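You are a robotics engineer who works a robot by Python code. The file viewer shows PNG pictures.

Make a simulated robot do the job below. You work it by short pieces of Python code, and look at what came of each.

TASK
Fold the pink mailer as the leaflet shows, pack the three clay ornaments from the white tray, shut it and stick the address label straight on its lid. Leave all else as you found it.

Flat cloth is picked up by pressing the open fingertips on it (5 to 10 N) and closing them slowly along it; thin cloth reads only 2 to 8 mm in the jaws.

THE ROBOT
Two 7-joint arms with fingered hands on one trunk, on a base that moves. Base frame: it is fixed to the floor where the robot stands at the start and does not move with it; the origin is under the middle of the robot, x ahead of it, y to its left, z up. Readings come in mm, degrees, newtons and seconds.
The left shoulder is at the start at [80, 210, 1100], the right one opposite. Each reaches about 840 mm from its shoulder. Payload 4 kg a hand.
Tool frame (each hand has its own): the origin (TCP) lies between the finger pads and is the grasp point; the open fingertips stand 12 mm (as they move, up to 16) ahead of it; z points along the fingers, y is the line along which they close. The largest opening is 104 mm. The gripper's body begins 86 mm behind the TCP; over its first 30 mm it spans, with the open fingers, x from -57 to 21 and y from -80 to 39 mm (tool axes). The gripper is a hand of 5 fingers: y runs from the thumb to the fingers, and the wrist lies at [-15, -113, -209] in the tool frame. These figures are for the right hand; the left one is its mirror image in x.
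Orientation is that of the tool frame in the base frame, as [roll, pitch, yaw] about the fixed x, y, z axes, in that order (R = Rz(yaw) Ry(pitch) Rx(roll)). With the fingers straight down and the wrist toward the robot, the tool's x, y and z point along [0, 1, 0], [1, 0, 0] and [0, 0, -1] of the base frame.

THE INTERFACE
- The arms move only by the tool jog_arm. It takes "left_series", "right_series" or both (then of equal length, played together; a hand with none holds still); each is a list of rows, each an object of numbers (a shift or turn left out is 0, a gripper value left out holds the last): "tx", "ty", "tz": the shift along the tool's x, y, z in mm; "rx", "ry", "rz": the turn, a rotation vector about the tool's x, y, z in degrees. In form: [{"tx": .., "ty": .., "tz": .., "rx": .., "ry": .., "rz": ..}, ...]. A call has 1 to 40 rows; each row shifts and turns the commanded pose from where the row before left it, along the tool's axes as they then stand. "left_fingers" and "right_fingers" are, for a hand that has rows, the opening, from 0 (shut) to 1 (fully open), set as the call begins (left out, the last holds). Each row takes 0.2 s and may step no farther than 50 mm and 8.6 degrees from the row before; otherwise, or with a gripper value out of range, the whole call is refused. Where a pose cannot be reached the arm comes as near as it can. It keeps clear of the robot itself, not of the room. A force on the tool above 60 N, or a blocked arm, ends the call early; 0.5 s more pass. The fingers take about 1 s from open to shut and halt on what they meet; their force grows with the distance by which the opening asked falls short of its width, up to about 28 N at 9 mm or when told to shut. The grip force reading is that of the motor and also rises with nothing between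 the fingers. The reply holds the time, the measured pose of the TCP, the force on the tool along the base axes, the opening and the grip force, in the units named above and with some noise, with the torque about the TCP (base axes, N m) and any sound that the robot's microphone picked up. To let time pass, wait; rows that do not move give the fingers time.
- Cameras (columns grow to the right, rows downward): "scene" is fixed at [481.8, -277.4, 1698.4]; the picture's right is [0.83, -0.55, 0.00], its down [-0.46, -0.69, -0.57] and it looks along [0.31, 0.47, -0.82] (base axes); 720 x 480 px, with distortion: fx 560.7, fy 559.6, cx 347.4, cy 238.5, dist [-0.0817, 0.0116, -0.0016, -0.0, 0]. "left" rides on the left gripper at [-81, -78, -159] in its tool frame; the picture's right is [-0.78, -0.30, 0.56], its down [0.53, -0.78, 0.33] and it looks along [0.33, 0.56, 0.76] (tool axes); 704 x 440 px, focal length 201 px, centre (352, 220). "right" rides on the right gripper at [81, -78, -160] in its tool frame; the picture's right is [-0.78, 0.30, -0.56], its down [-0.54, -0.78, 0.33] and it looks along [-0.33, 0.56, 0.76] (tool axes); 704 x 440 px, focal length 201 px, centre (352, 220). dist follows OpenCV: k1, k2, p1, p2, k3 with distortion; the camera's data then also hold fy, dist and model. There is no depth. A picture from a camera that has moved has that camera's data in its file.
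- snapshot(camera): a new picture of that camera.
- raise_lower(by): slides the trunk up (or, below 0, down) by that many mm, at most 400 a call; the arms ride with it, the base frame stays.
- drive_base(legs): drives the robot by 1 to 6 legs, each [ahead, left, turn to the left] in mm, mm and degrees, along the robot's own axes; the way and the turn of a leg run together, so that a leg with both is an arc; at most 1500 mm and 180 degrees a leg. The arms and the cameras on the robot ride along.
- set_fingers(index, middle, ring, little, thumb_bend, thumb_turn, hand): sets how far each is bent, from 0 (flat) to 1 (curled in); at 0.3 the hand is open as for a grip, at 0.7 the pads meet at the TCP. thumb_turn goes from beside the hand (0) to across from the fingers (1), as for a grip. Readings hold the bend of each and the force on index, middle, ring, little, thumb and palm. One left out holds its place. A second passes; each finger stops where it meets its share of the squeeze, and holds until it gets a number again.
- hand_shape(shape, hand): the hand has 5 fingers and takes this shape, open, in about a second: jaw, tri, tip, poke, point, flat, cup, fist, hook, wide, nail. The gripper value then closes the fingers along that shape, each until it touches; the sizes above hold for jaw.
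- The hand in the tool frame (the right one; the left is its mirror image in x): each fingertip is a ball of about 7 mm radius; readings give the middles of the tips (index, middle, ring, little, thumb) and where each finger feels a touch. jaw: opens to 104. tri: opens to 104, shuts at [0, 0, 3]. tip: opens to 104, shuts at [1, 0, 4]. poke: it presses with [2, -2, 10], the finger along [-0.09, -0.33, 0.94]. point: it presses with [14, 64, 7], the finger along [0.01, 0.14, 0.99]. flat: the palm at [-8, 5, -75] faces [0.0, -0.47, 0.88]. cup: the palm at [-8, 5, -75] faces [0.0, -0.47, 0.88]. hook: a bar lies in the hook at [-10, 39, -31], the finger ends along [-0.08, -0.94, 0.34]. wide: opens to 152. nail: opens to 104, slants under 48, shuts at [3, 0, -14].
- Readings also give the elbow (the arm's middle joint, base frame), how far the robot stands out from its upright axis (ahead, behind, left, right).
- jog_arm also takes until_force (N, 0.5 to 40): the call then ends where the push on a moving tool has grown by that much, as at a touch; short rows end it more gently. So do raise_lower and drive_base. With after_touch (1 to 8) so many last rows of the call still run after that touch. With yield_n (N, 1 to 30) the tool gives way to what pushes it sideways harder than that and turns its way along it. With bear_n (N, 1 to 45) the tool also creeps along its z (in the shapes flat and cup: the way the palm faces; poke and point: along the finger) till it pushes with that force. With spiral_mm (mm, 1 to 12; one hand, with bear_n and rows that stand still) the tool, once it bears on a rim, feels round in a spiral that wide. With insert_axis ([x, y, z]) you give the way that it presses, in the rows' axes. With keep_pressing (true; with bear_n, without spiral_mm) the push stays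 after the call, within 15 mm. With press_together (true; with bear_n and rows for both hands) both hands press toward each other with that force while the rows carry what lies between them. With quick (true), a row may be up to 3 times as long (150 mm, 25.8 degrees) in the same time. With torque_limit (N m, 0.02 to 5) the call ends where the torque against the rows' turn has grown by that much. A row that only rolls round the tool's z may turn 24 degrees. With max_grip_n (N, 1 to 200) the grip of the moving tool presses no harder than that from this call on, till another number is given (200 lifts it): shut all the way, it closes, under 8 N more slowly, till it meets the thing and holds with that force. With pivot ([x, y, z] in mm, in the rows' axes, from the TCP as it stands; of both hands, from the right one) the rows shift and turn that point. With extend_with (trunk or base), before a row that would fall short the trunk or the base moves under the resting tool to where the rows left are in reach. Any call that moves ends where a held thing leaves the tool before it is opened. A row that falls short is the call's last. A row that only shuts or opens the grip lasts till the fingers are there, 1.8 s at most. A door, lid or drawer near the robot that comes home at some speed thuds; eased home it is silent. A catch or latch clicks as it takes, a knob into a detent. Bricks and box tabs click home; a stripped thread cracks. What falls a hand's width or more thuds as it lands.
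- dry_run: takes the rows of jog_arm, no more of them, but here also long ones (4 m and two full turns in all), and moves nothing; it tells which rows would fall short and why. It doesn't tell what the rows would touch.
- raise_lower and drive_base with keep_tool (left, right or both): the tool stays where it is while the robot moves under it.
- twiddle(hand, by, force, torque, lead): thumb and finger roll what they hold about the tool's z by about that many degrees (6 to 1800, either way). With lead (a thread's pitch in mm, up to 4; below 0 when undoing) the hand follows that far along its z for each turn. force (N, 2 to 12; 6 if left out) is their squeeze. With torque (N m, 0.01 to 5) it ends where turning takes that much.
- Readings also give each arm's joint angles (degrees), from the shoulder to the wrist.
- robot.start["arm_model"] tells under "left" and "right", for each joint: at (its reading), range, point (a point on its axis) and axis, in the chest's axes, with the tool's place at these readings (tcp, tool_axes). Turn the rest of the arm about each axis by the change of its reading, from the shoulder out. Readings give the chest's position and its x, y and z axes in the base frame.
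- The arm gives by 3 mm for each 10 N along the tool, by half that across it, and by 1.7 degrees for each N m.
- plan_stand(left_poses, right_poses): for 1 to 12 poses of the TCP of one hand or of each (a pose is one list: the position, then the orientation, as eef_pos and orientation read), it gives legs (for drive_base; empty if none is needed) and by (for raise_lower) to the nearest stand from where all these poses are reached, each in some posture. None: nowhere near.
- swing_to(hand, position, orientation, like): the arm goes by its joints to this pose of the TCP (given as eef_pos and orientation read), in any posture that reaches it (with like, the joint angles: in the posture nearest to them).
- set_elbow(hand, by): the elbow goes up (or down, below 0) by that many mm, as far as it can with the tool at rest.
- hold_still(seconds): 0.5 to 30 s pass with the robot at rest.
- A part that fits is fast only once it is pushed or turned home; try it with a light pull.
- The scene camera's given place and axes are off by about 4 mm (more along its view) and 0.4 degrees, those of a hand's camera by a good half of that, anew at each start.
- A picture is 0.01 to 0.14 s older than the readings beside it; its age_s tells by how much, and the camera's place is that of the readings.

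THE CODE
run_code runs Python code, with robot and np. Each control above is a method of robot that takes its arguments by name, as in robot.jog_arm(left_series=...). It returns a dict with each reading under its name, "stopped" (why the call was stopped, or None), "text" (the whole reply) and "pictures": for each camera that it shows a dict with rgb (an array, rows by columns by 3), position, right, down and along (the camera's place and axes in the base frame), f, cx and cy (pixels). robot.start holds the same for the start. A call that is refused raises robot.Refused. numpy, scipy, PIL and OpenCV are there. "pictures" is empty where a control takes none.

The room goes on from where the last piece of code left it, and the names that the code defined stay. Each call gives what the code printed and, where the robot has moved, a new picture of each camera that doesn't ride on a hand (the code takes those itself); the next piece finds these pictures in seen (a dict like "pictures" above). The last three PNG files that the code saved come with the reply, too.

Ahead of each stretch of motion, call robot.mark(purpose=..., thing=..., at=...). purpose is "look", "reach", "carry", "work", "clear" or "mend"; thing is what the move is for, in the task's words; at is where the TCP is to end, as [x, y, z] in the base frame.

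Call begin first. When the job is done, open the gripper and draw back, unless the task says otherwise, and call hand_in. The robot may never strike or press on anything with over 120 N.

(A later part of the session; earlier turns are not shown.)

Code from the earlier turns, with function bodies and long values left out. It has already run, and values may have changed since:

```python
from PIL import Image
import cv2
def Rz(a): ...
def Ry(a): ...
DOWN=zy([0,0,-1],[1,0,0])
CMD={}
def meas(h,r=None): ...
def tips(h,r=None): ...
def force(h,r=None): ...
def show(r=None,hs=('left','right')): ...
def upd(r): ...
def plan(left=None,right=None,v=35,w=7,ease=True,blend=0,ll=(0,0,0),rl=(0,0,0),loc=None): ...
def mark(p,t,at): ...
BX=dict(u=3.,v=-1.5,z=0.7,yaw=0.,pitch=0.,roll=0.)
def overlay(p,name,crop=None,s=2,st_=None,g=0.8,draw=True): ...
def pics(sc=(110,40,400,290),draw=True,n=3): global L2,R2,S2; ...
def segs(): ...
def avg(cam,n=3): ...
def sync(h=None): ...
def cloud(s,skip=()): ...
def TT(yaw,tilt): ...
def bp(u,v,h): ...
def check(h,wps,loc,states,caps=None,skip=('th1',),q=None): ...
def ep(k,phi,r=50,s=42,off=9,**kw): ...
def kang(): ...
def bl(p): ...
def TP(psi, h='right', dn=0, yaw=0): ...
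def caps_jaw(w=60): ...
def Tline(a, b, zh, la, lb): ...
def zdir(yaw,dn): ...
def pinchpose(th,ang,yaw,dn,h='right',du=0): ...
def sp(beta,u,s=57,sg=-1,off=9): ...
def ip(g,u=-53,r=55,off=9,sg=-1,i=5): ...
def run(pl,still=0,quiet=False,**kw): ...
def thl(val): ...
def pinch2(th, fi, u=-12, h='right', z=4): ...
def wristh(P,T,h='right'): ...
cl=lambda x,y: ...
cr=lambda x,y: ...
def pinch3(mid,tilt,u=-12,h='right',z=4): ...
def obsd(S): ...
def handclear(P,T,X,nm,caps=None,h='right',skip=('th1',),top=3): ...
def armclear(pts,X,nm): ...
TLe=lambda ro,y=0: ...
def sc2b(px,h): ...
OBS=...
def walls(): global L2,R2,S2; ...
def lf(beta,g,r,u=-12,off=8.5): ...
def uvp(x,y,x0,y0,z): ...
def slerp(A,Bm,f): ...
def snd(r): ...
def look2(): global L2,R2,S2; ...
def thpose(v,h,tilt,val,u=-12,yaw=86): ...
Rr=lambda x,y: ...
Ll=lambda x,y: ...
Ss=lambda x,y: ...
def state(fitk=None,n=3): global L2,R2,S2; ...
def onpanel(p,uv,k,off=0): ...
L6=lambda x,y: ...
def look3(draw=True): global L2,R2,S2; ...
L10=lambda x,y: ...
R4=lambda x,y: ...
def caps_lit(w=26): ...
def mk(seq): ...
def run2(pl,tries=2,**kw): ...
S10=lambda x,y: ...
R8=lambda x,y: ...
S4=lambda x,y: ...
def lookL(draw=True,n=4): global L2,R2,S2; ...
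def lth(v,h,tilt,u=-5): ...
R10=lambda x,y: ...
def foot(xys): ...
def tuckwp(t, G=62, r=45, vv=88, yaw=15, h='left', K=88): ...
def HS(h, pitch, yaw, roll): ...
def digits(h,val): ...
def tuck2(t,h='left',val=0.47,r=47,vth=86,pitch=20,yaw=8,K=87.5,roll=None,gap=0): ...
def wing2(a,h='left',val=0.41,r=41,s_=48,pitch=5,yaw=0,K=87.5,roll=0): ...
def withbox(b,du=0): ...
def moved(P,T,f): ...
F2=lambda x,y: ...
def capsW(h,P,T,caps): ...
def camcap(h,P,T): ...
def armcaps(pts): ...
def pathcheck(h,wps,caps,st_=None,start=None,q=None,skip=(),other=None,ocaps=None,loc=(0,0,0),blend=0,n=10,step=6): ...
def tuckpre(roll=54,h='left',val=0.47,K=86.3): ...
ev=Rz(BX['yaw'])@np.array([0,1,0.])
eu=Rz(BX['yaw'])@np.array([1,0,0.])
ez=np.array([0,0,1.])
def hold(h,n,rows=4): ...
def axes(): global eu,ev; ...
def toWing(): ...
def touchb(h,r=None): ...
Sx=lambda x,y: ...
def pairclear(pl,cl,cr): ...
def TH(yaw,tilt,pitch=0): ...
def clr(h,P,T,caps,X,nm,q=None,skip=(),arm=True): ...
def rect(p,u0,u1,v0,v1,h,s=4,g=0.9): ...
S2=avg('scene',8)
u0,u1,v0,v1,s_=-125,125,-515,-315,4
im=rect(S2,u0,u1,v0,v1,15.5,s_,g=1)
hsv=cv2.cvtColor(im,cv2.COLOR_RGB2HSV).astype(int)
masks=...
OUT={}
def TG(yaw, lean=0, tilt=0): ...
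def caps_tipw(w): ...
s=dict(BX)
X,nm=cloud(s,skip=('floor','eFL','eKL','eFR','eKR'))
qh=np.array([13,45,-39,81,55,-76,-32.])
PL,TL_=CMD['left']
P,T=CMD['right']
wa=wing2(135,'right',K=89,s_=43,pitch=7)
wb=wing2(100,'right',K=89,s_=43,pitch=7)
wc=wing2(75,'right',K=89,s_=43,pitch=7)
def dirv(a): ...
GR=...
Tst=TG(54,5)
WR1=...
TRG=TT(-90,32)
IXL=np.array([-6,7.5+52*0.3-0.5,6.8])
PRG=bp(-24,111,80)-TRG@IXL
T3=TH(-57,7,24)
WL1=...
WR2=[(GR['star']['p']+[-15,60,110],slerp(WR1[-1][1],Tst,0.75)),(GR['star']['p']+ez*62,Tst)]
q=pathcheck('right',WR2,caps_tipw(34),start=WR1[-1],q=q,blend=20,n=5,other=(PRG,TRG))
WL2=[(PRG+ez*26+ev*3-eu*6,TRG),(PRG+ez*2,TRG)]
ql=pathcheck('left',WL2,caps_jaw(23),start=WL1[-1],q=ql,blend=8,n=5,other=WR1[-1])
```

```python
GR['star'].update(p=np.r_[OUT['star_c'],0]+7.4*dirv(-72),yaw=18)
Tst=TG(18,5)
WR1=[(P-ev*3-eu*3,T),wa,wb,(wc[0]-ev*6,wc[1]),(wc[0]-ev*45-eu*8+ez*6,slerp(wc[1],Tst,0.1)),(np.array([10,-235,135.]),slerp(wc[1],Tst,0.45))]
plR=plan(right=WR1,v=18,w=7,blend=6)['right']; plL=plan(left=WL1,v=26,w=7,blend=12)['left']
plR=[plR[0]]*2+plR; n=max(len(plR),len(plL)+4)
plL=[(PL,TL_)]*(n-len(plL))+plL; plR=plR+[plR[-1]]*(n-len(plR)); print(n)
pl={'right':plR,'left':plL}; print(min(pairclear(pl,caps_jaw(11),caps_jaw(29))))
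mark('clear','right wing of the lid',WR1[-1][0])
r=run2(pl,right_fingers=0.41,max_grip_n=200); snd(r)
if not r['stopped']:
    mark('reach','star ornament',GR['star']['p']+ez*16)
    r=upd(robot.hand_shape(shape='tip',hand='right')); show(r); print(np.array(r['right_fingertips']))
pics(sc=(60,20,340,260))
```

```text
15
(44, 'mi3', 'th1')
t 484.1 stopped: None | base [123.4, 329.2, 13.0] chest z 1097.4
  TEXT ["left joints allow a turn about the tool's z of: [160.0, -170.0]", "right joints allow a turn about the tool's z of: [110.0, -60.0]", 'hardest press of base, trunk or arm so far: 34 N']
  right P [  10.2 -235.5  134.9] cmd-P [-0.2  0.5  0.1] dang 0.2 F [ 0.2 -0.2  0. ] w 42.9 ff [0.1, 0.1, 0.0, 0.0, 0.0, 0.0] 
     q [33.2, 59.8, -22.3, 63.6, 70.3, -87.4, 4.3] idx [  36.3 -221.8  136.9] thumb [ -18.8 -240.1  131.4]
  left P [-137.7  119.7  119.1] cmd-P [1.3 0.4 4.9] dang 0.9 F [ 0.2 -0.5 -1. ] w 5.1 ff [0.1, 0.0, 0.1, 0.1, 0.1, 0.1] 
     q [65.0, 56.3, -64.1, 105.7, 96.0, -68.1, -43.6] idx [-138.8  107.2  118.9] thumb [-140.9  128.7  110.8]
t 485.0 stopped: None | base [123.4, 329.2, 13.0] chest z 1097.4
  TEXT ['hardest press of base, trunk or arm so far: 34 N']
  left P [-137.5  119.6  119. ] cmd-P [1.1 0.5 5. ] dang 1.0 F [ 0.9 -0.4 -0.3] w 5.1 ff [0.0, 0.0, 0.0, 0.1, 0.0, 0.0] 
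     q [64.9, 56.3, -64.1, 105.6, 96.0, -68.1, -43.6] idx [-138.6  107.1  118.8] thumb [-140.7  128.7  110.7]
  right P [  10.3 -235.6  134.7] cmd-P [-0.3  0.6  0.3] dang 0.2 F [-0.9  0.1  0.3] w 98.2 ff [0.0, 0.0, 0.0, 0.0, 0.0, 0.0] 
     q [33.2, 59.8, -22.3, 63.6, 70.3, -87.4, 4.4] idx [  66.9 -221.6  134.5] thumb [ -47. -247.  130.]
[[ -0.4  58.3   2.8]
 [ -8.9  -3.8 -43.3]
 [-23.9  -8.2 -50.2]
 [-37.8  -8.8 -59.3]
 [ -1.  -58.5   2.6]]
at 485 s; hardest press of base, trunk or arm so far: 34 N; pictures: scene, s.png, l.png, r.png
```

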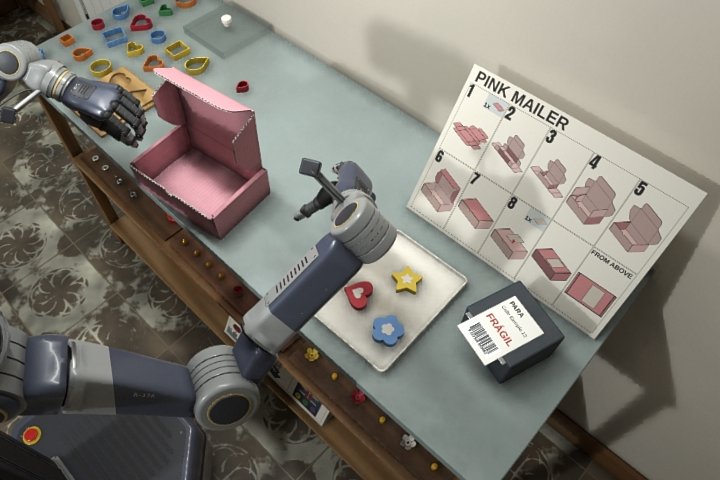

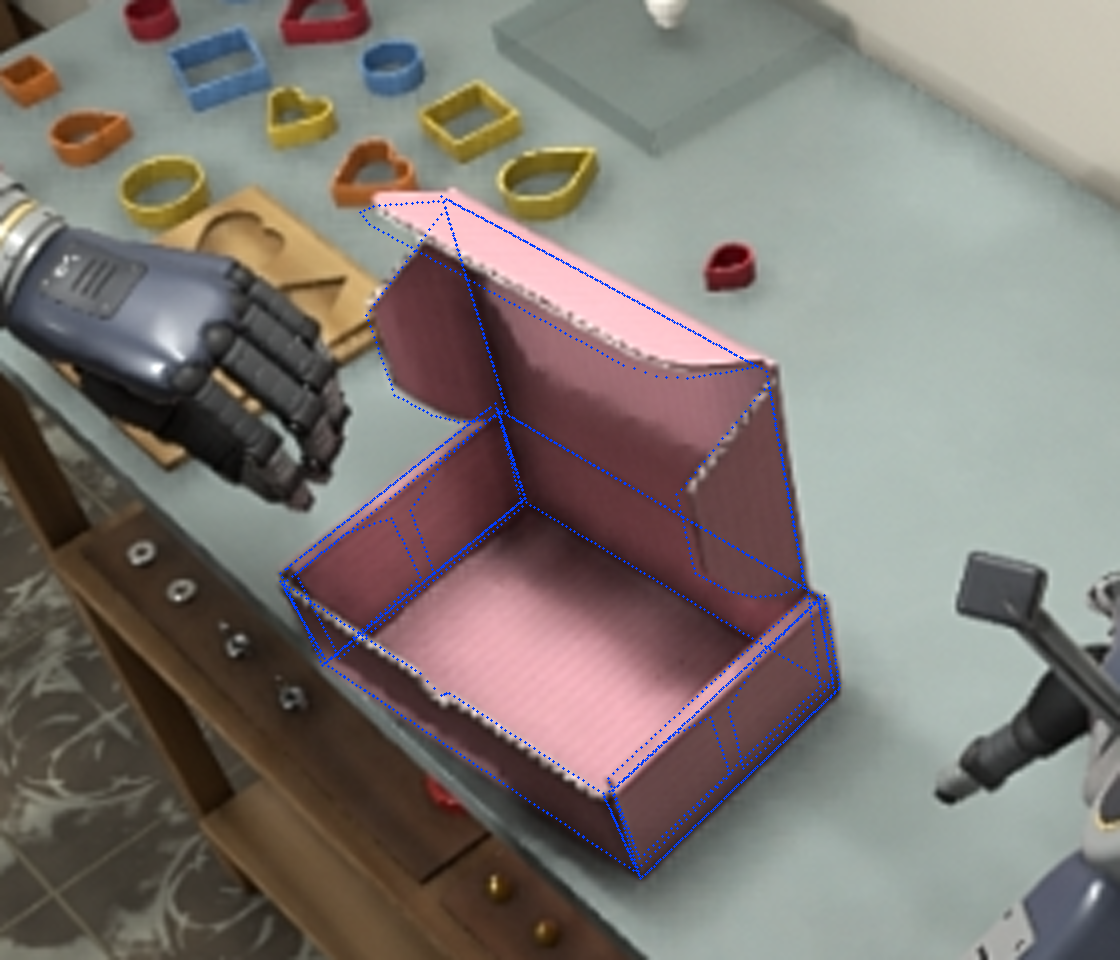

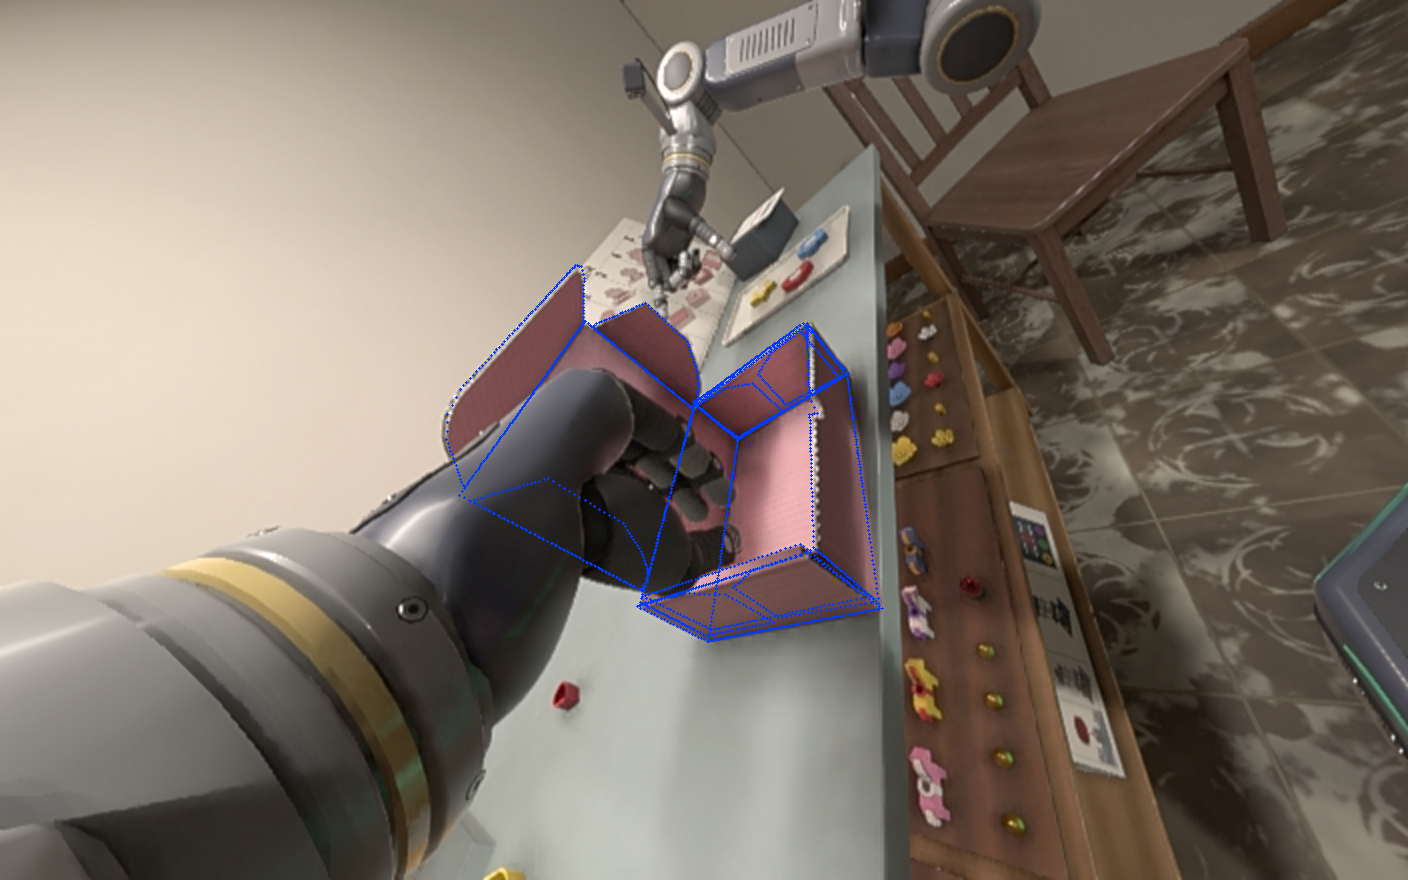

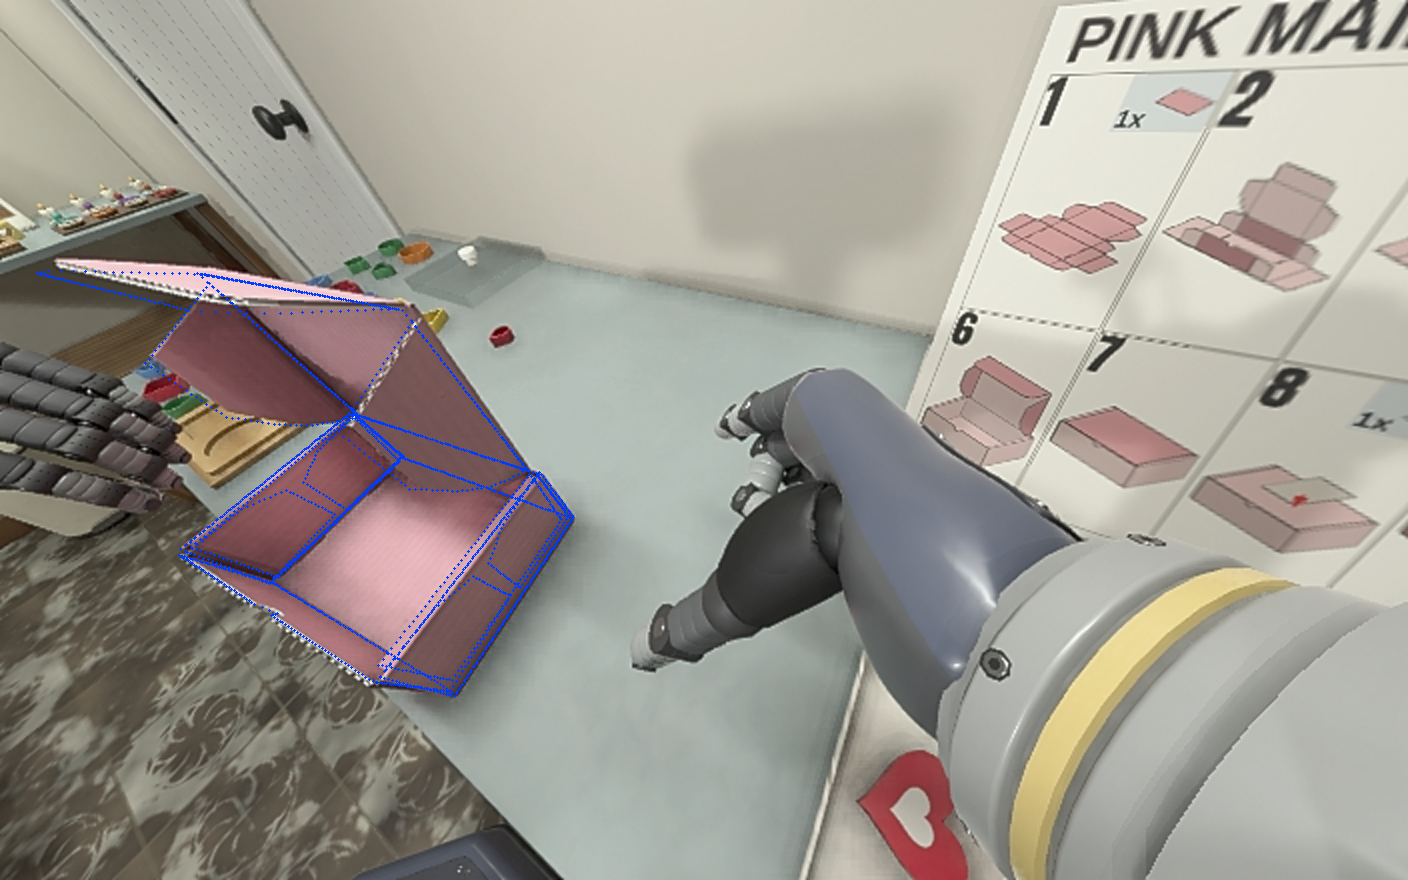

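```python
BX.update(K=89.5,lid=-1.5,wR=91.5)
sync('left')
WR2=[(GR['star']['p']+[-12,70,108],slerp(CMD['right'][1],Tst,0.7)),(GR['star']['p']+ez*62,Tst)]
WL2=[(PRG+ez*26+ev*3-eu*6,TRG),(PRG+ez*3,TRG)]
q=pathcheck('right',WR2,caps_tipw(40),blend=20,n=3,other=(PRG,TRG))
mark('reach','star ornament',GR['star']['p']+ez*16)
r=run2(plan(left=WL2,right=WR2,v=34,w=7,blend=14),right_fingers=0.53,left_fingers=0.3); snd(r)
print(np.array(r['right_fingertips'])); print(bl(tips('left')).round(1), tips('right').round(1))
R2=avg('right',4); L2=avg('left',4)
overlay(R2,'r.png',draw=False); overlay(L2,'l.png',(280,170,480,370),5)
a=rect(R2,-125,125,-515,-315,15.5,4,g=1)
for k in ('star','heart','flower'):
    for u,v in OUT[k][::4]: cv2.circle(a,(int((-315-v)*4),int((125-u)*4)),1,(0,0,0),-1)
Image.fromarray(a).save('a.png')
```

```text
[  23. -304.  120.] [ 36.  66. -28.  59.  63. -88.  -7.] e0 kn-leaflet 87
[  35. -371.  100.] [ 39.  69. -33.  56.  55. -84. -19.] e0 th1-tray 70
[  45. -429.   62.] [ 42.  68. -37.  54.  50. -77. -29.] e0 th1-tray 33
t 487.3 stopped: None | base [123.4, 329.2, 13.0] chest z 1097.0
  TEXT ["left joints allow a turn about the tool's z of: [110.0, -250.0]", "right joints allow a turn about the tool's z of: [130.0, -40.0]", 'hardest press of base, trunk or arm so far: 34 N']
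  left P [-105.6  151.2   75.9] cmd-P [-0.1 -3.1  0.9] dang 0.3 F [-0.8  0.1  0.2] w 29.3 ff [0.0, 0.1, 0.0, 0.1, 0.1, 0.1] 
     q [54.5, 56.9, -59.7, 74.8, 114.6, -84.2, -71.3] idx [-109.1  128.6   84.6] thumb [-107.7  169.8   60.6]
  right P [  45.1 -430.3   61.8] cmd-P [0.1 0.9 0.2] dang 0.3 F [0.  0.2 0.3] w 54.6 ff [0.0, 0.1, 0.0, 0.1, 0.0, 0.0] 
     q [42.2, 67.4, -36.5, 54.0, 49.8, -77.2, -29.4] idx [  77.7 -420.6   57.9] thumb [  12.7 -441.8   58.3]
[[ -0.6  34.    3.8]
 [ -8.9  -3.8 -46.8]
 [-25.3  -6.5 -55.8]
 [-35.9  -8.1 -60.9]
 [ -0.5 -34.3   3.7]]
[[-23.8 114.8  84.6]
 [ -6.2 115.5  84.4]
 [ 11.1 116.9  87.8]
 [ 25.1 121.9  99.5]
 [-17.2 155.6  60.6]] [[  77.7 -420.6   57.9]
 [  43.1 -436.   109.2]
 [  45.5 -451.6  119.6]
 [  47.1 -461.7  125.6]
 [  12.7 -441.8   58.3]]
at 487 s; hardest press of base, trunk or arm so far: 34 N; pictures: scene, r.png, l.png, a.png
```

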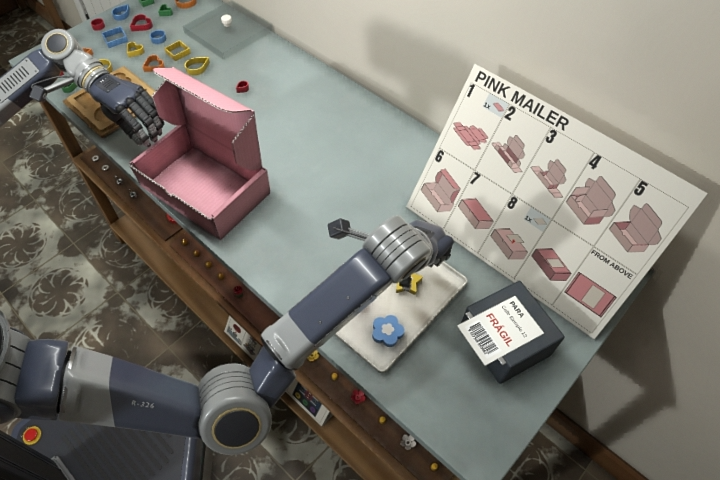

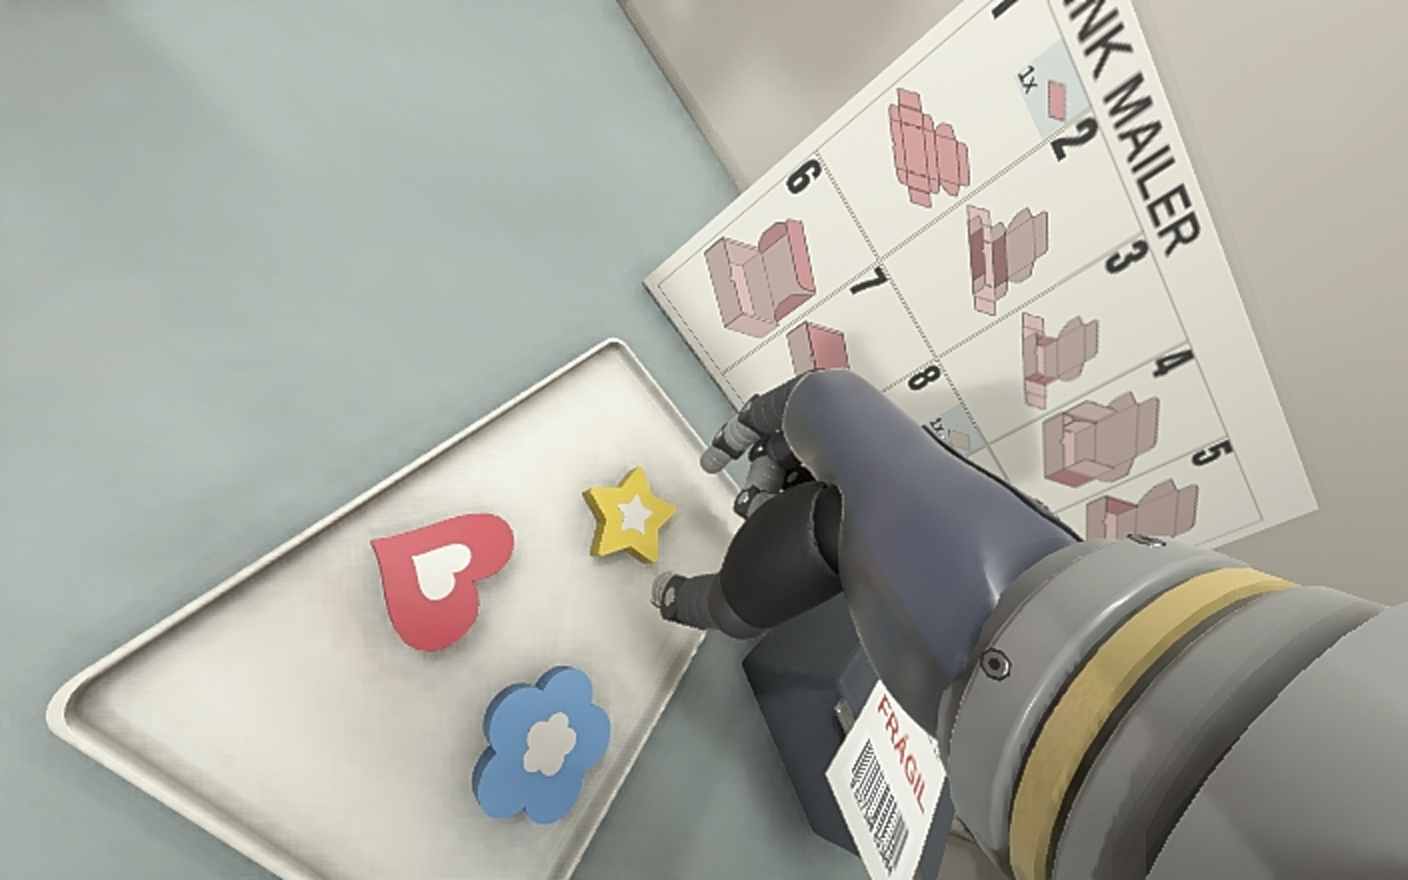

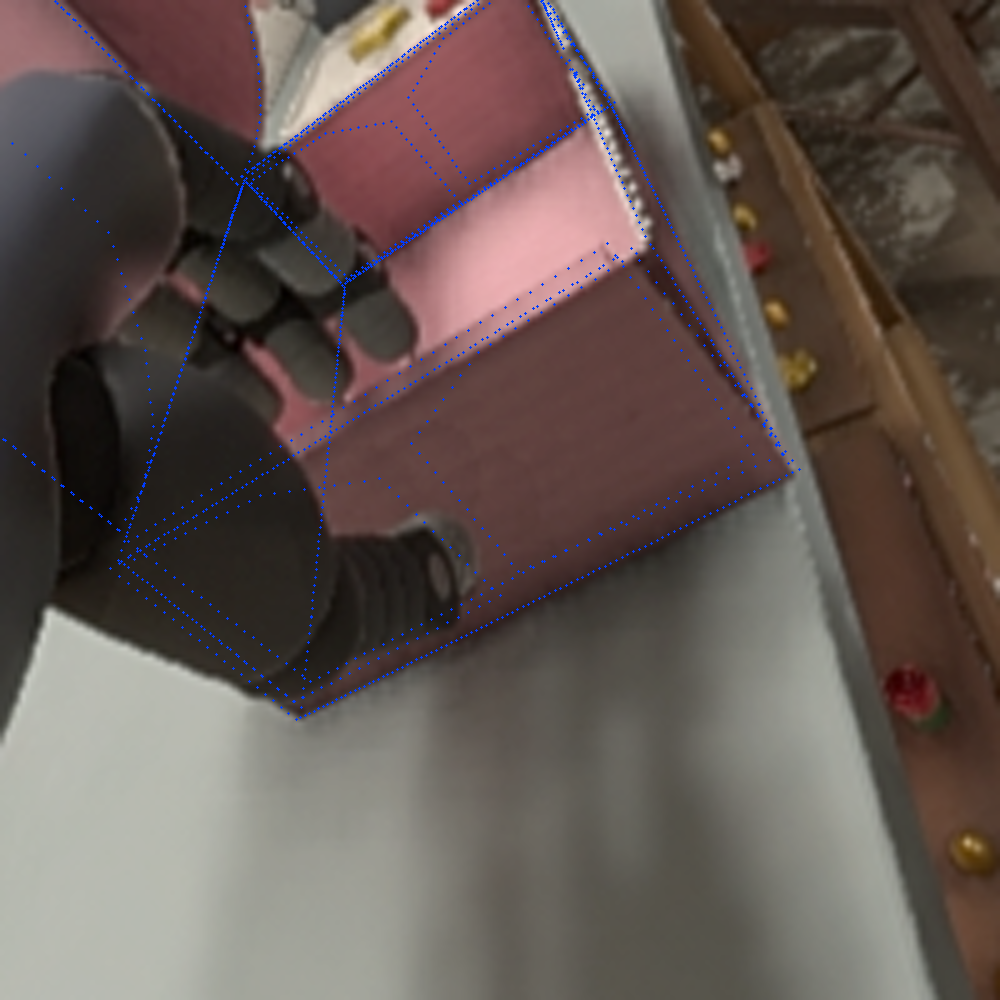

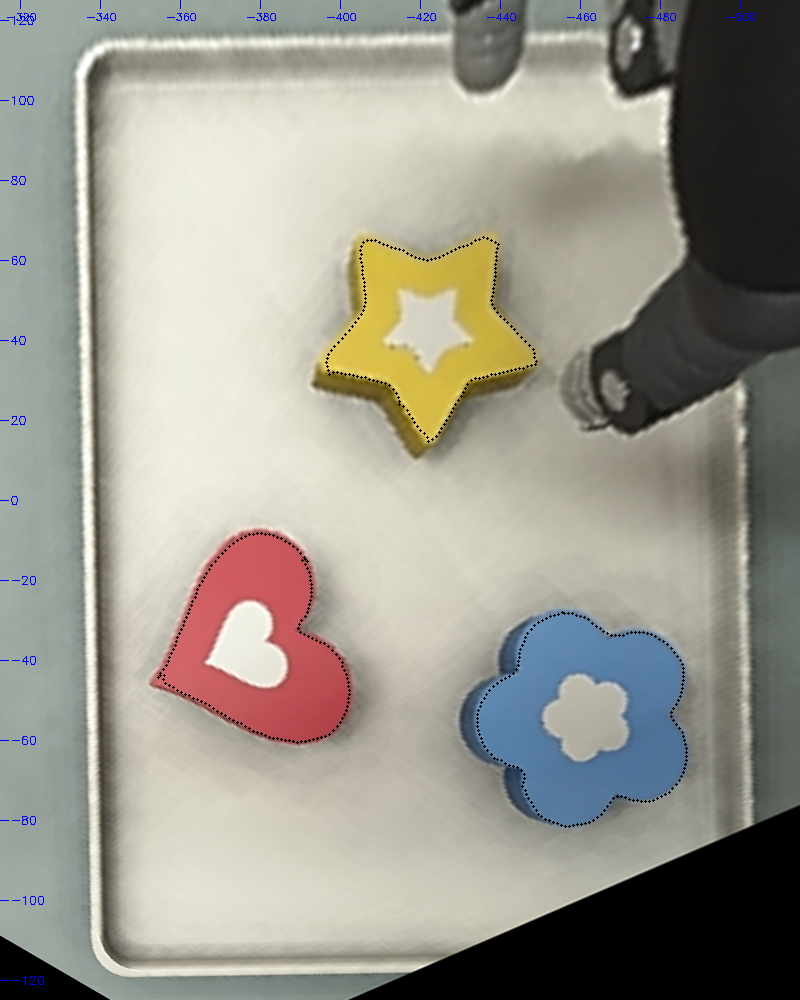

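```python
g=GR['star']; PL,TL_=CMD['left']; corr_=np.array([0,0.8,0])
r=run2(plan(left=[(PL-ev*4.6-ez*3.5,TL_)],right=[(g['p']+corr_+ez*22,Tst)],v=16)); snd(r)
mark('work','pink mailer, steady it',PL-ev*4.6-ez*6)
hold('left',10,rows=5); print(touchb('left'),bl(tips('left')).round(1))
mark('reach','star ornament',g['p']+ez*15)
r=run(plan(right=[(g['p']+corr_+ez*12,Tst)],v=1.6,ease=False),until_force=2); snd(r)
print(tips('right').round(1))
R2=avg('right',3); overlay(R2,'r.png',(270,170,450,350),5,draw=False)
```

```text
t 488.5 stopped: None | base [123.4, 329.2, 13.0] chest z 1097.2
  TEXT ["left joints allow a turn about the tool's z of: [110.0, -250.0]", "right joints allow a turn about the tool's z of: [120.0, -40.0]", 'hardest press of base, trunk or arm so far: 34 N']
  left P [-103.7  145.6   72.4] cmd-P [-1.4 -2.1  0.9] dang 0.3 F [ 0.2 -0.3 -0.2] w 29.3 ff [0.1, 0.0, 0.0, 0.0, 0.0, 0.1] 
     q [54.1, 56.4, -59.9, 75.1, 114.1, -83.5, -71.2] idx [-107.2  123.    81. ] thumb [-105.8  164.3   57.2]
  right P [  44.2 -429.1   20.6] cmd-P [0.9 0.5 1.4] dang 0.3 F [ 0.6 -0.2 -0.1] w 54.6 ff [0.0, 0.0, 0.0, 0.0, 0.0, 0.0] 
     q [42.6, 63.5, -38.4, 53.2, 49.6, -72.6, -30.9] idx [  76.8 -419.3   16.7] thumb [  11.9 -440.6   17.1]
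hold left [ 0.2  0.4 10. ] None
[array([-22. , 108.4,  72.1]), array([ -4.8, 107.8,  73.8]), None, None, None] [[-22.8 108.5  78.5]
 [ -5.6 108.2  80. ]
 [ 12.2 110.7  82. ]
 [ 26.1 115.8  93.6]
 [-16.1 149.1  54.3]]
t 491.9 stopped: stopped in row 7 (right hand): the force on the tool changed by as much as was asked; the commanded pose now lies on the row's line, as far along as the tool got | base [123.4, 329.2, 13.0] chest z 1097.7
  TEXT ['left_still pressing with: 10', 'left_touch: [[-6.3, 19.8, 9.1], [10.1, 19.7, 8.8], -, -, -]', 'right_touch: [[3.2, 38.3, 12.5], -, -, -, -]', "right joints allow a turn about the tool's z of: [120.0, -40.0]", 'hardest press of base, trunk or arm so far: 34 N', "stopped in row 7 (right hand): the force on the tool changed by as much as was asked; the commanded pose now lies on the row's line, as far along as the tool got"]
  right P [  44.8 -428.9   14.9] cmd-P [ 0.4  0.3 -2.9] dang 0.1 F [ 0.1 -0.   0.5] w 55.7 ff [0.3, 0.1, 0.0, 0.0, 0.1, 0.0] 
     q [42.3, 63.1, -38.3, 52.6, 49.4, -71.8, -31.3] idx [  78.8 -417.6   11.3] thumb [  10.1 -440.5   12. ]
!! stopped: stopped in row 7 (right hand): the force on the tool changed by as much as was asked; the commanded pose now lies on the row's line, as far along as the tool got
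  >> ["stopped in row 7 (right hand): the force on the tool changed by as much as was asked; the commanded pose now lies on the row's line, as far along as the tool got"]
[[  78.8 -417.6   11.3]
 [  42.7 -434.6   62.3]
 [  45.  -450.2   72.7]
 [  46.6 -460.3   78.7]
 [  10.1 -440.5   12. ]]
at 492 s; hardest press of base, trunk or arm so far: 34 N; pictures: scene, r.png
```

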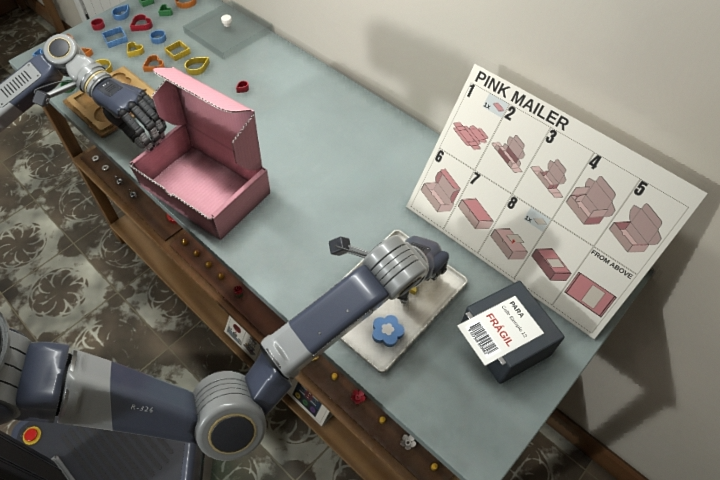

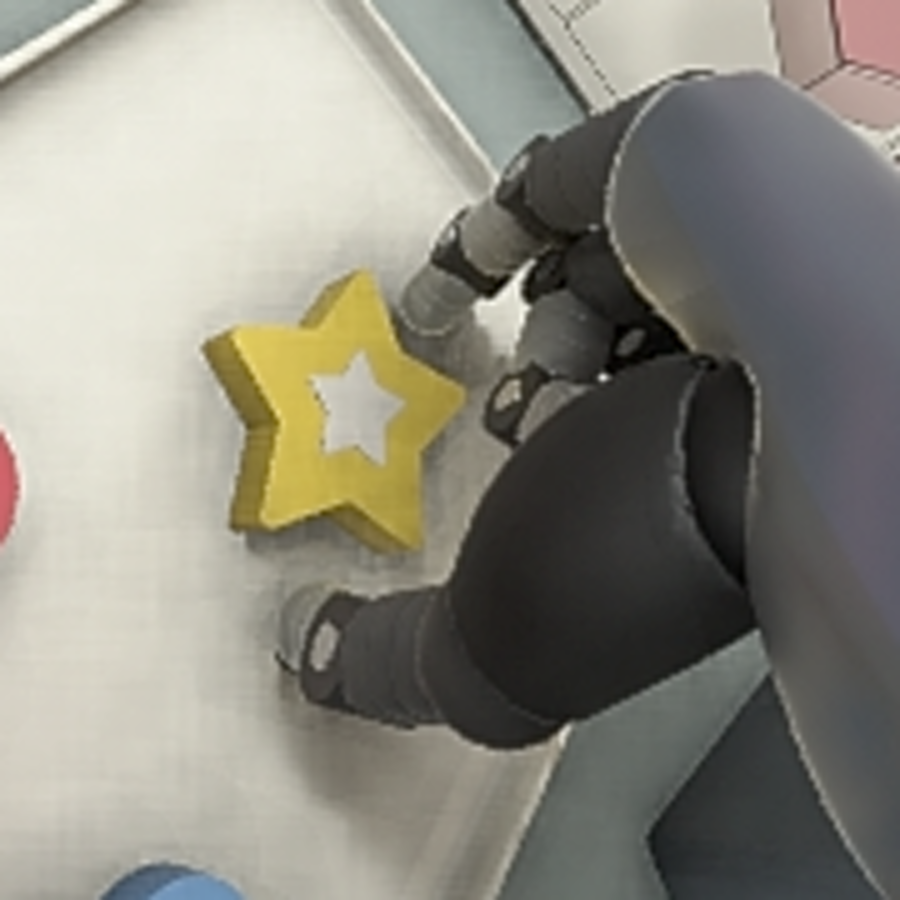

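```python
P,T=CMD['right']
mark('reach','star ornament',P+ez)
r=run({'right':[(P+ez*1.0,T)]},still=3,right_fingers=0.0,max_grip_n=8); snd(r)
print(np.array(r['right_fingertips'])[[0,4]], r.get('right_grip force'), [k for k in r if 'grip' in k])
R2=avg('right',3); overlay(R2,'r.png',(270,170,450,350),5,draw=False)
def heldcaps(k,P,T):
    o=[]; pts=OUT[k][::len(OUT[k])//16]
    for a,b in zip(pts,np.roll(pts,-1,0)):
        o.append(('orn',T.T@(np.r_[a,8.8]-P),T.T@(np.r_[b,8.8]-P),6.3))
    return o
def carry_wps(k,P,T,drop=4):
    g=GR[k]; cl=T.T@(np.r_[OUT[k+'_c'],P[2]]-P); Tp=TG(g['pyaw']+BX['yaw'],g['lean']); Pp=bp(*g['at'],P[2]+drop)-Tp@cl
    Tl=Rz(BX['yaw'])@Ry(-16)@Rz(-BX['yaw'])@Tp; pb=bl(Pp)
    W=[(P+ez*24,T),(P+[-14,40,72],slerp(T,Tl,0.2)),(bp(-48,-175,112),slerp(T,Tl,0.8))]
    if pb[1]>-30: W+=[(bp(-40,-80,112),Tl)]
    W+=[(bp(min(pb[0]-16,-14),pb[1]-(10 if pb[1]>0 else 0),100),slerp(Tl,Tp,0.15)),(bp(min(pb[0]-3,8),pb[1],58),slerp(Tl,Tp,0.7)),(Pp+ez*14,Tp),(Pp,Tp)]
    return W
P,T=CMD['right']; W=carry_wps('star',P,T)
q=pathcheck('right',W,caps_tipw(25)+heldcaps('star',P,T),blend=16,n=18,ocaps=caps_jaw(23))
print('open at place'); pathcheck('right',[(W[-1][0]+ez*30,W[-1][1])],caps_tipw(30),start=(W[-1][0]+ez*10,W[-1][1]),q=q,n=2,ocaps=caps_jaw(23),skip=('th1','ix1'))
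```

```text
t 493.9 stopped: None | base [123.4, 329.2, 13.0] chest z 1097.7
  TEXT ['left_still pressing with: 10', 'left_touch: [[-6.1, 19.4, 9.3], [11.3, 20.5, 9.0], -, -, -]', 'right_touch: [[0.2, 14.8, 3.9], -, -, -, [-0.4, -17.4, 2.3]]', "right joints allow a turn about the tool's z of: [120.0, -40.0]", 'hardest press of base, trunk or arm so far: 34 N']
  right P [  44.9 -429.9   15.8] cmd-P [-0.1  1.   0.1] dang 0.1 F [-1.1  0.8 -0.7] w 25.9 ff [8.1, 0.0, 0.1, 0.0, 8.1, 0.0] 
     q [42.3, 63.2, -38.3, 52.7, 49.4, -71.9, -31.2] idx [  64.1 -424.5   11.7] thumb [  23.1 -437.1   13.2]
[[ -0.4  20.    4.1]
 [  0.1 -22.9   2.6]] None []
[  45. -429.   16.] [ 42.  63. -38.  53.  49. -72. -31.] e0 ix1-tray -8
[  41. -418.   52.] [ 42.  65. -38.  57.  50. -76. -28.] e0 th1-tray 23
[  32. -392.   82.] [ 43.  65. -38.  65.  50. -79. -25.] e0 th1-tray 53
[  13. -358.   91.] [ 44.  61. -39.  75.  49. -82. -21.] e0 th1-tray 61
[  -4. -326.   95.] [ 44.  58. -40.  83.  48. -83. -17.] e0 th1-tray 64
[ -21. -295.   98.] [ 44.  56. -41.  90.  46. -85. -14.] e0 th1-tray 69
[ -39. -264.  101.] [ 43.  53. -43.  97.  44. -86. -10.] e0 th1-tab 83
[ -71. -206.  107.] [ 40.  50. -46. 107.  40. -88.  -3.] e0 orn-oR 76
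[ -88. -175.  111.] [ 38.  49. -48. 112.  38. -89.   1.] e0 orn-rR 47
[ -96. -141.  112.] [ 34.  49. -50. 114.  34. -89.   5.] e0 orn-rR 26
[ -98. -105.  112.] [ 29.  50. -52. 114.  30. -88.   9.] e0 orn-rR 21
[-98. -99. 112.] [ 28.  50. -52. 114.  30. -88.   9.] e0 orn-rR 21
[-99. -52. 111.] [ 20.  51. -54. 111.  25. -87.  15.] e0 orn-F 23
[-98. -28. 108.] [ 16.  53. -55. 109.  23. -88.  18.] e0 orn-F 23
[-97.   7. 105.] [ 10.  55. -55. 104.  21. -87.  22.] e0 orn-F 26
[-90.  59.  83.] [  0.  58. -55.  93.  22. -86.  25.] e0 orn-other ix1 20
[-82.  65.  49.] [ -2.  58. -54.  85.  26. -84.  23.] e0 kn-wL 12
[-80.  66.  20.] [ -2.  56. -54.  81.  27. -81.  22.] e0 th1-floor 5
open at place
[-80.  66.  41.] [ -2.  58. -53.  81.  28. -84.  22.] e0 kn-wL 12
[-80.  66.  50.] [ -3.  59. -52.  82.  29. -85.  22.] e0 kn-wL 11
at 494 s; hardest press of base, trunk or arm so far: 34 N; pictures: scene, r.png
```

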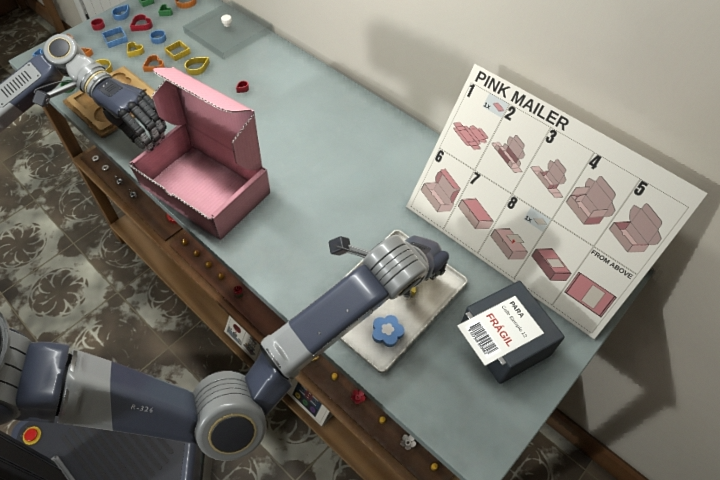

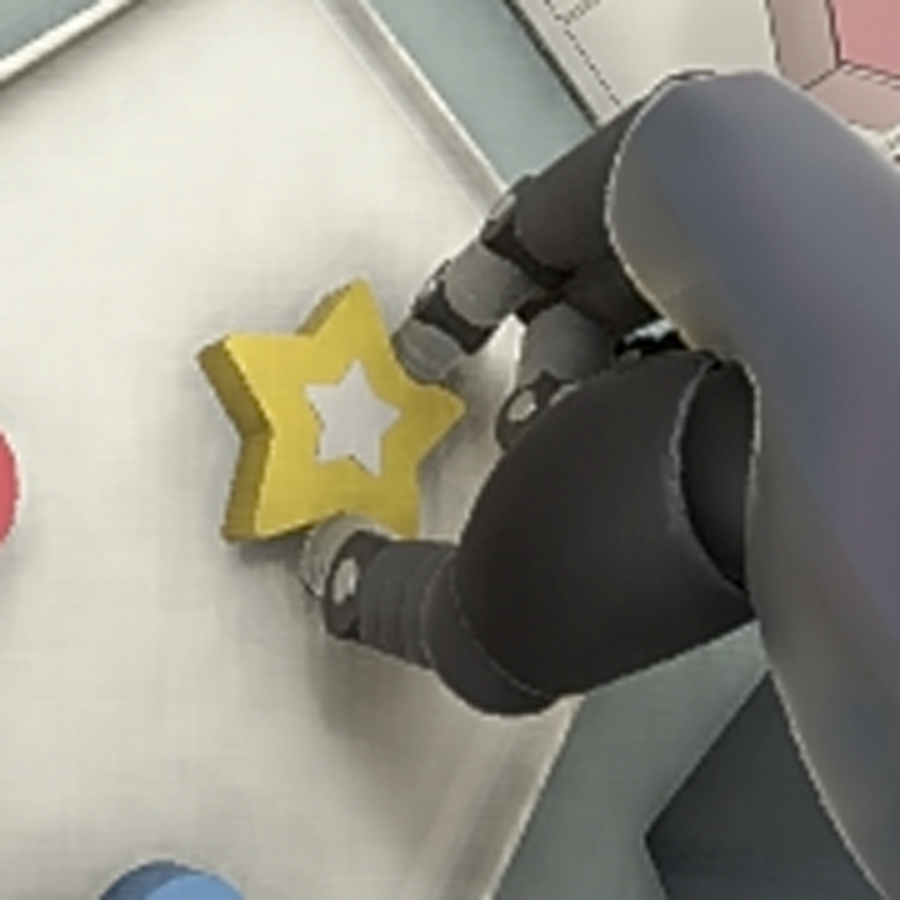

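```python
def carry(k,W):
    mark('carry',k+' ornament',W[-1][0]-ez*4)
    pl=plan(right=W,v=32,w=6,blend=16)
    a=pl['right']; st0=CMD['right']; pl['right']=[(st0[0]+ez*2,st0[1])]+a if a[0][0][2]-st0[0][2]>3 else a
    r=run(pl); snd(r)
    return r
r=carry('star',W)
print(touchb('right'))
R2=avg('right',3); overlay(R2,'r.png',(220,130,480,380),4,draw=False)
```

```text
t 499.2 stopped: None | base [123.4, 329.2, 13.0] chest z 1097.1
  TEXT ['left_still pressing with: 10', 'left_touch: [[-6.6, 19.8, 8.7], [10.9, 20.2, 8.9], -, -, -]', 'right_touch: [[-0.7, 15.0, 3.5], -, -, -, [0.3, -18.3, 3.1]]', "right joints allow a turn about the tool's z of: [90.0, -100.0]", 'hardest press of base, trunk or arm so far: 34 N']
  right P [-78.5  66.9  22.6] cmd-P [-1.3 -1.  -2.7] dang 0.3 F [0.3 0.3 0.2] w 26.2 ff [8.3, 0.0, 0.0, 0.0, 8.4, 0.1] 
     q [-1.7, 55.6, -53.4, 81.5, 26.5, -81.4, 22.1] idx [-63.1  77.4  18.1] thumb [-96.4  52.   19.5]
[array([12.2, 55.9, 19.3]), None, None, None, array([-17.7,  41.1,  19.4])]
at 499 s; hardest press of base, trunk or arm so far: 34 N; pictures: scene, r.png
```

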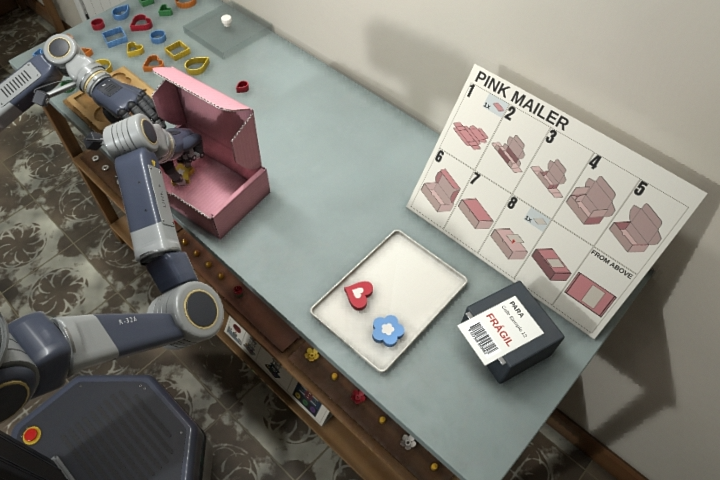

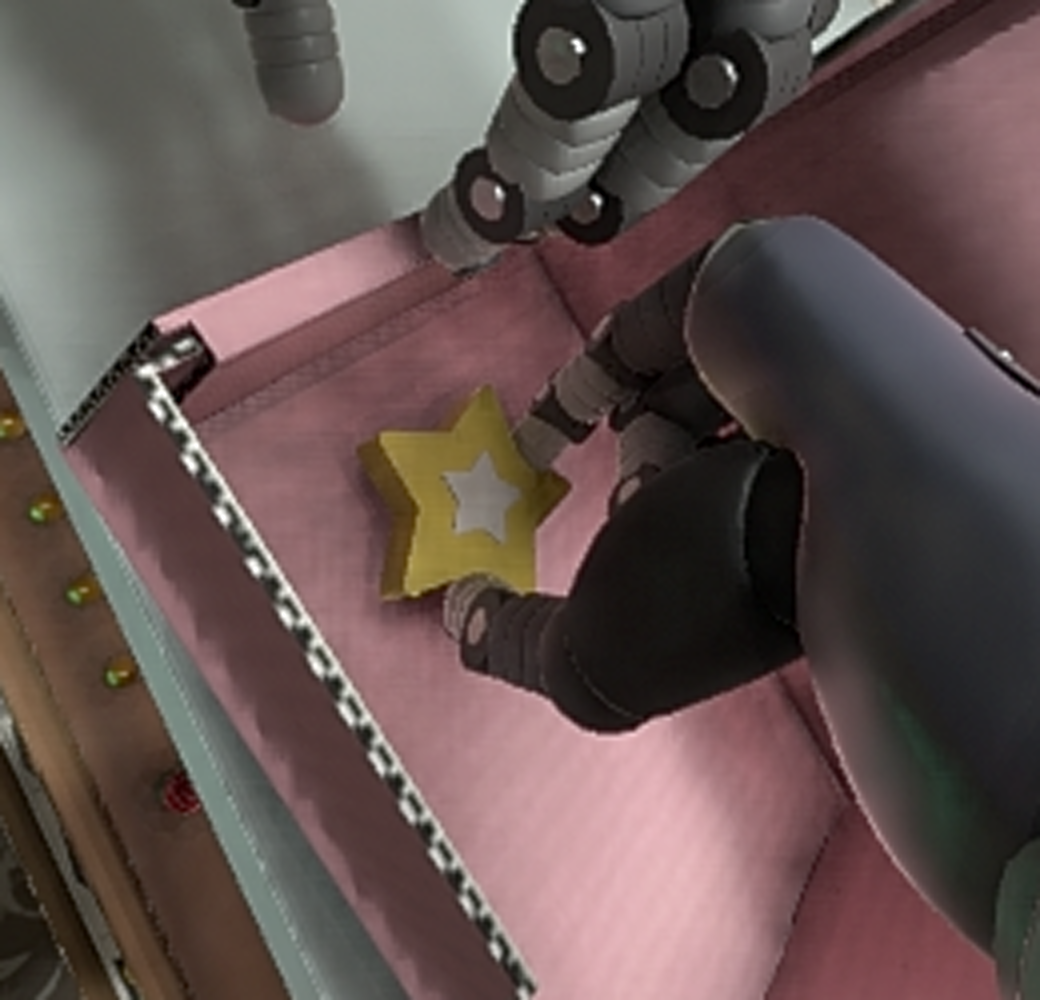

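```python
def setdown(k,val):
    P,T=CMD['right']; Pm=meas('right')[0]
    r=run(plan(right=[(P-ez*(Pm[2]-14.0),T)],v=1.8,ease=False),until_force=1.5,quiet=True); print('down',meas('right')[0],force('right'),r['stopped'])
    sync('right'); P,T=CMD['right']
    mark('clear',k+' ornament',P+ez*90)
    r=run({'right':[(P+ez*0.5,T)]},still=1,right_fingers=val,quiet=True); print('opened',r['right_finger forces'],r['right_width'],r['stopped']); snd(r)
def back_wps(W,k):
    g=GR[k]; Tg=TG(g['yaw'],g['lean']); Wr=[w for w in W[2:-1]][::-1]
    Wr[-1]=(Wr[-1][0],slerp(Wr[-2][1],Tg,0.25))
    return Wr+[(g['p']+[-8,45,85],slerp(Wr[-1][1],Tg,0.85)),(g['p']+ez*48,Tg),(g['p']+ez*21,Tg)]
Wb=back_wps(W,'flower')
q=pathcheck('right',Wb,caps_tipw(36),blend=16,n=14,ocaps=caps_jaw(23))
setdown('star',0.43)
R2=avg('right',3); overlay(R2,'r.png',(220,130,480,380),4,draw=False)
```

```text
[-80.  66.  20.] [ -2.  56. -53.  81.  27. -81.  22.] e0 th1-floor 4
[-85.  63.  65.] [ -1.  58. -54.  88.  24. -85.  24.] e0 ix3-wL 17
[-97.   2. 105.] [ 10.  54. -55. 105.  21. -87.  21.] e0 th1-F 21
[-99. -39. 109.] [ 18.  52. -54. 110.  24. -88.  16.] e0 th1-F 19
[-99. -75. 112.] [ 24.  50. -53. 113.  26. -88.  12.] e0 th1-rR 17
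[ -98. -104.  112.] [ 27.  50. -52. 114.  27. -90.  11.] e0 ix2-wR 17
[ -96. -146.  112.] [ 32.  50. -51. 115.  29. -92.   8.] e0 ix2-wR 39
[ -92. -193.  109.] [ 38.  50. -49. 114.  30. -93.   5.] e0 ix3-wR 78
[ -80. -282.  100.] [ 46.  50. -47. 109.  32. -93.  -2.] e0 th1-tray 74
[ -74. -329.   95.] [ 50.  51. -46. 105.  32. -92.  -5.] e0 th1-tray 63
[ -68. -377.   90.] [ 53.  52. -45. 101.  31. -91.  -9.] e0 th1-tray 59
[ -62. -423.   84.] [ 55.  53. -44.  95.  31. -89. -11.] e0 th1-tray 54
[ -56. -461.   56.] [ 57.  52. -45.  89.  28. -84. -14.] e0 th1-tray 27
[ -54. -471.   21.] [ 58.  48. -46.  87.  26. -79. -15.] e0 ix1-tray -8
!! stopped: stopped in row 5 (right hand): the force on the tool changed by as much as was asked; the commanded pose now lies on the row's line, as far along as the tool got
down [-79.6  66.6  15.2] [-0.8  0.2  0. ] stopped in row 5 (right hand): the force on the tool changed by as much as was asked; the commanded pose now lies on the row's line, as far along as the tool got
opened [0.0, 0.1, 0.0, 0.1, 0.0, 0.0] 42.7 None
at 503 s; hardest press of base, trunk or arm so far: 34 N; pictures: scene, r.png
```

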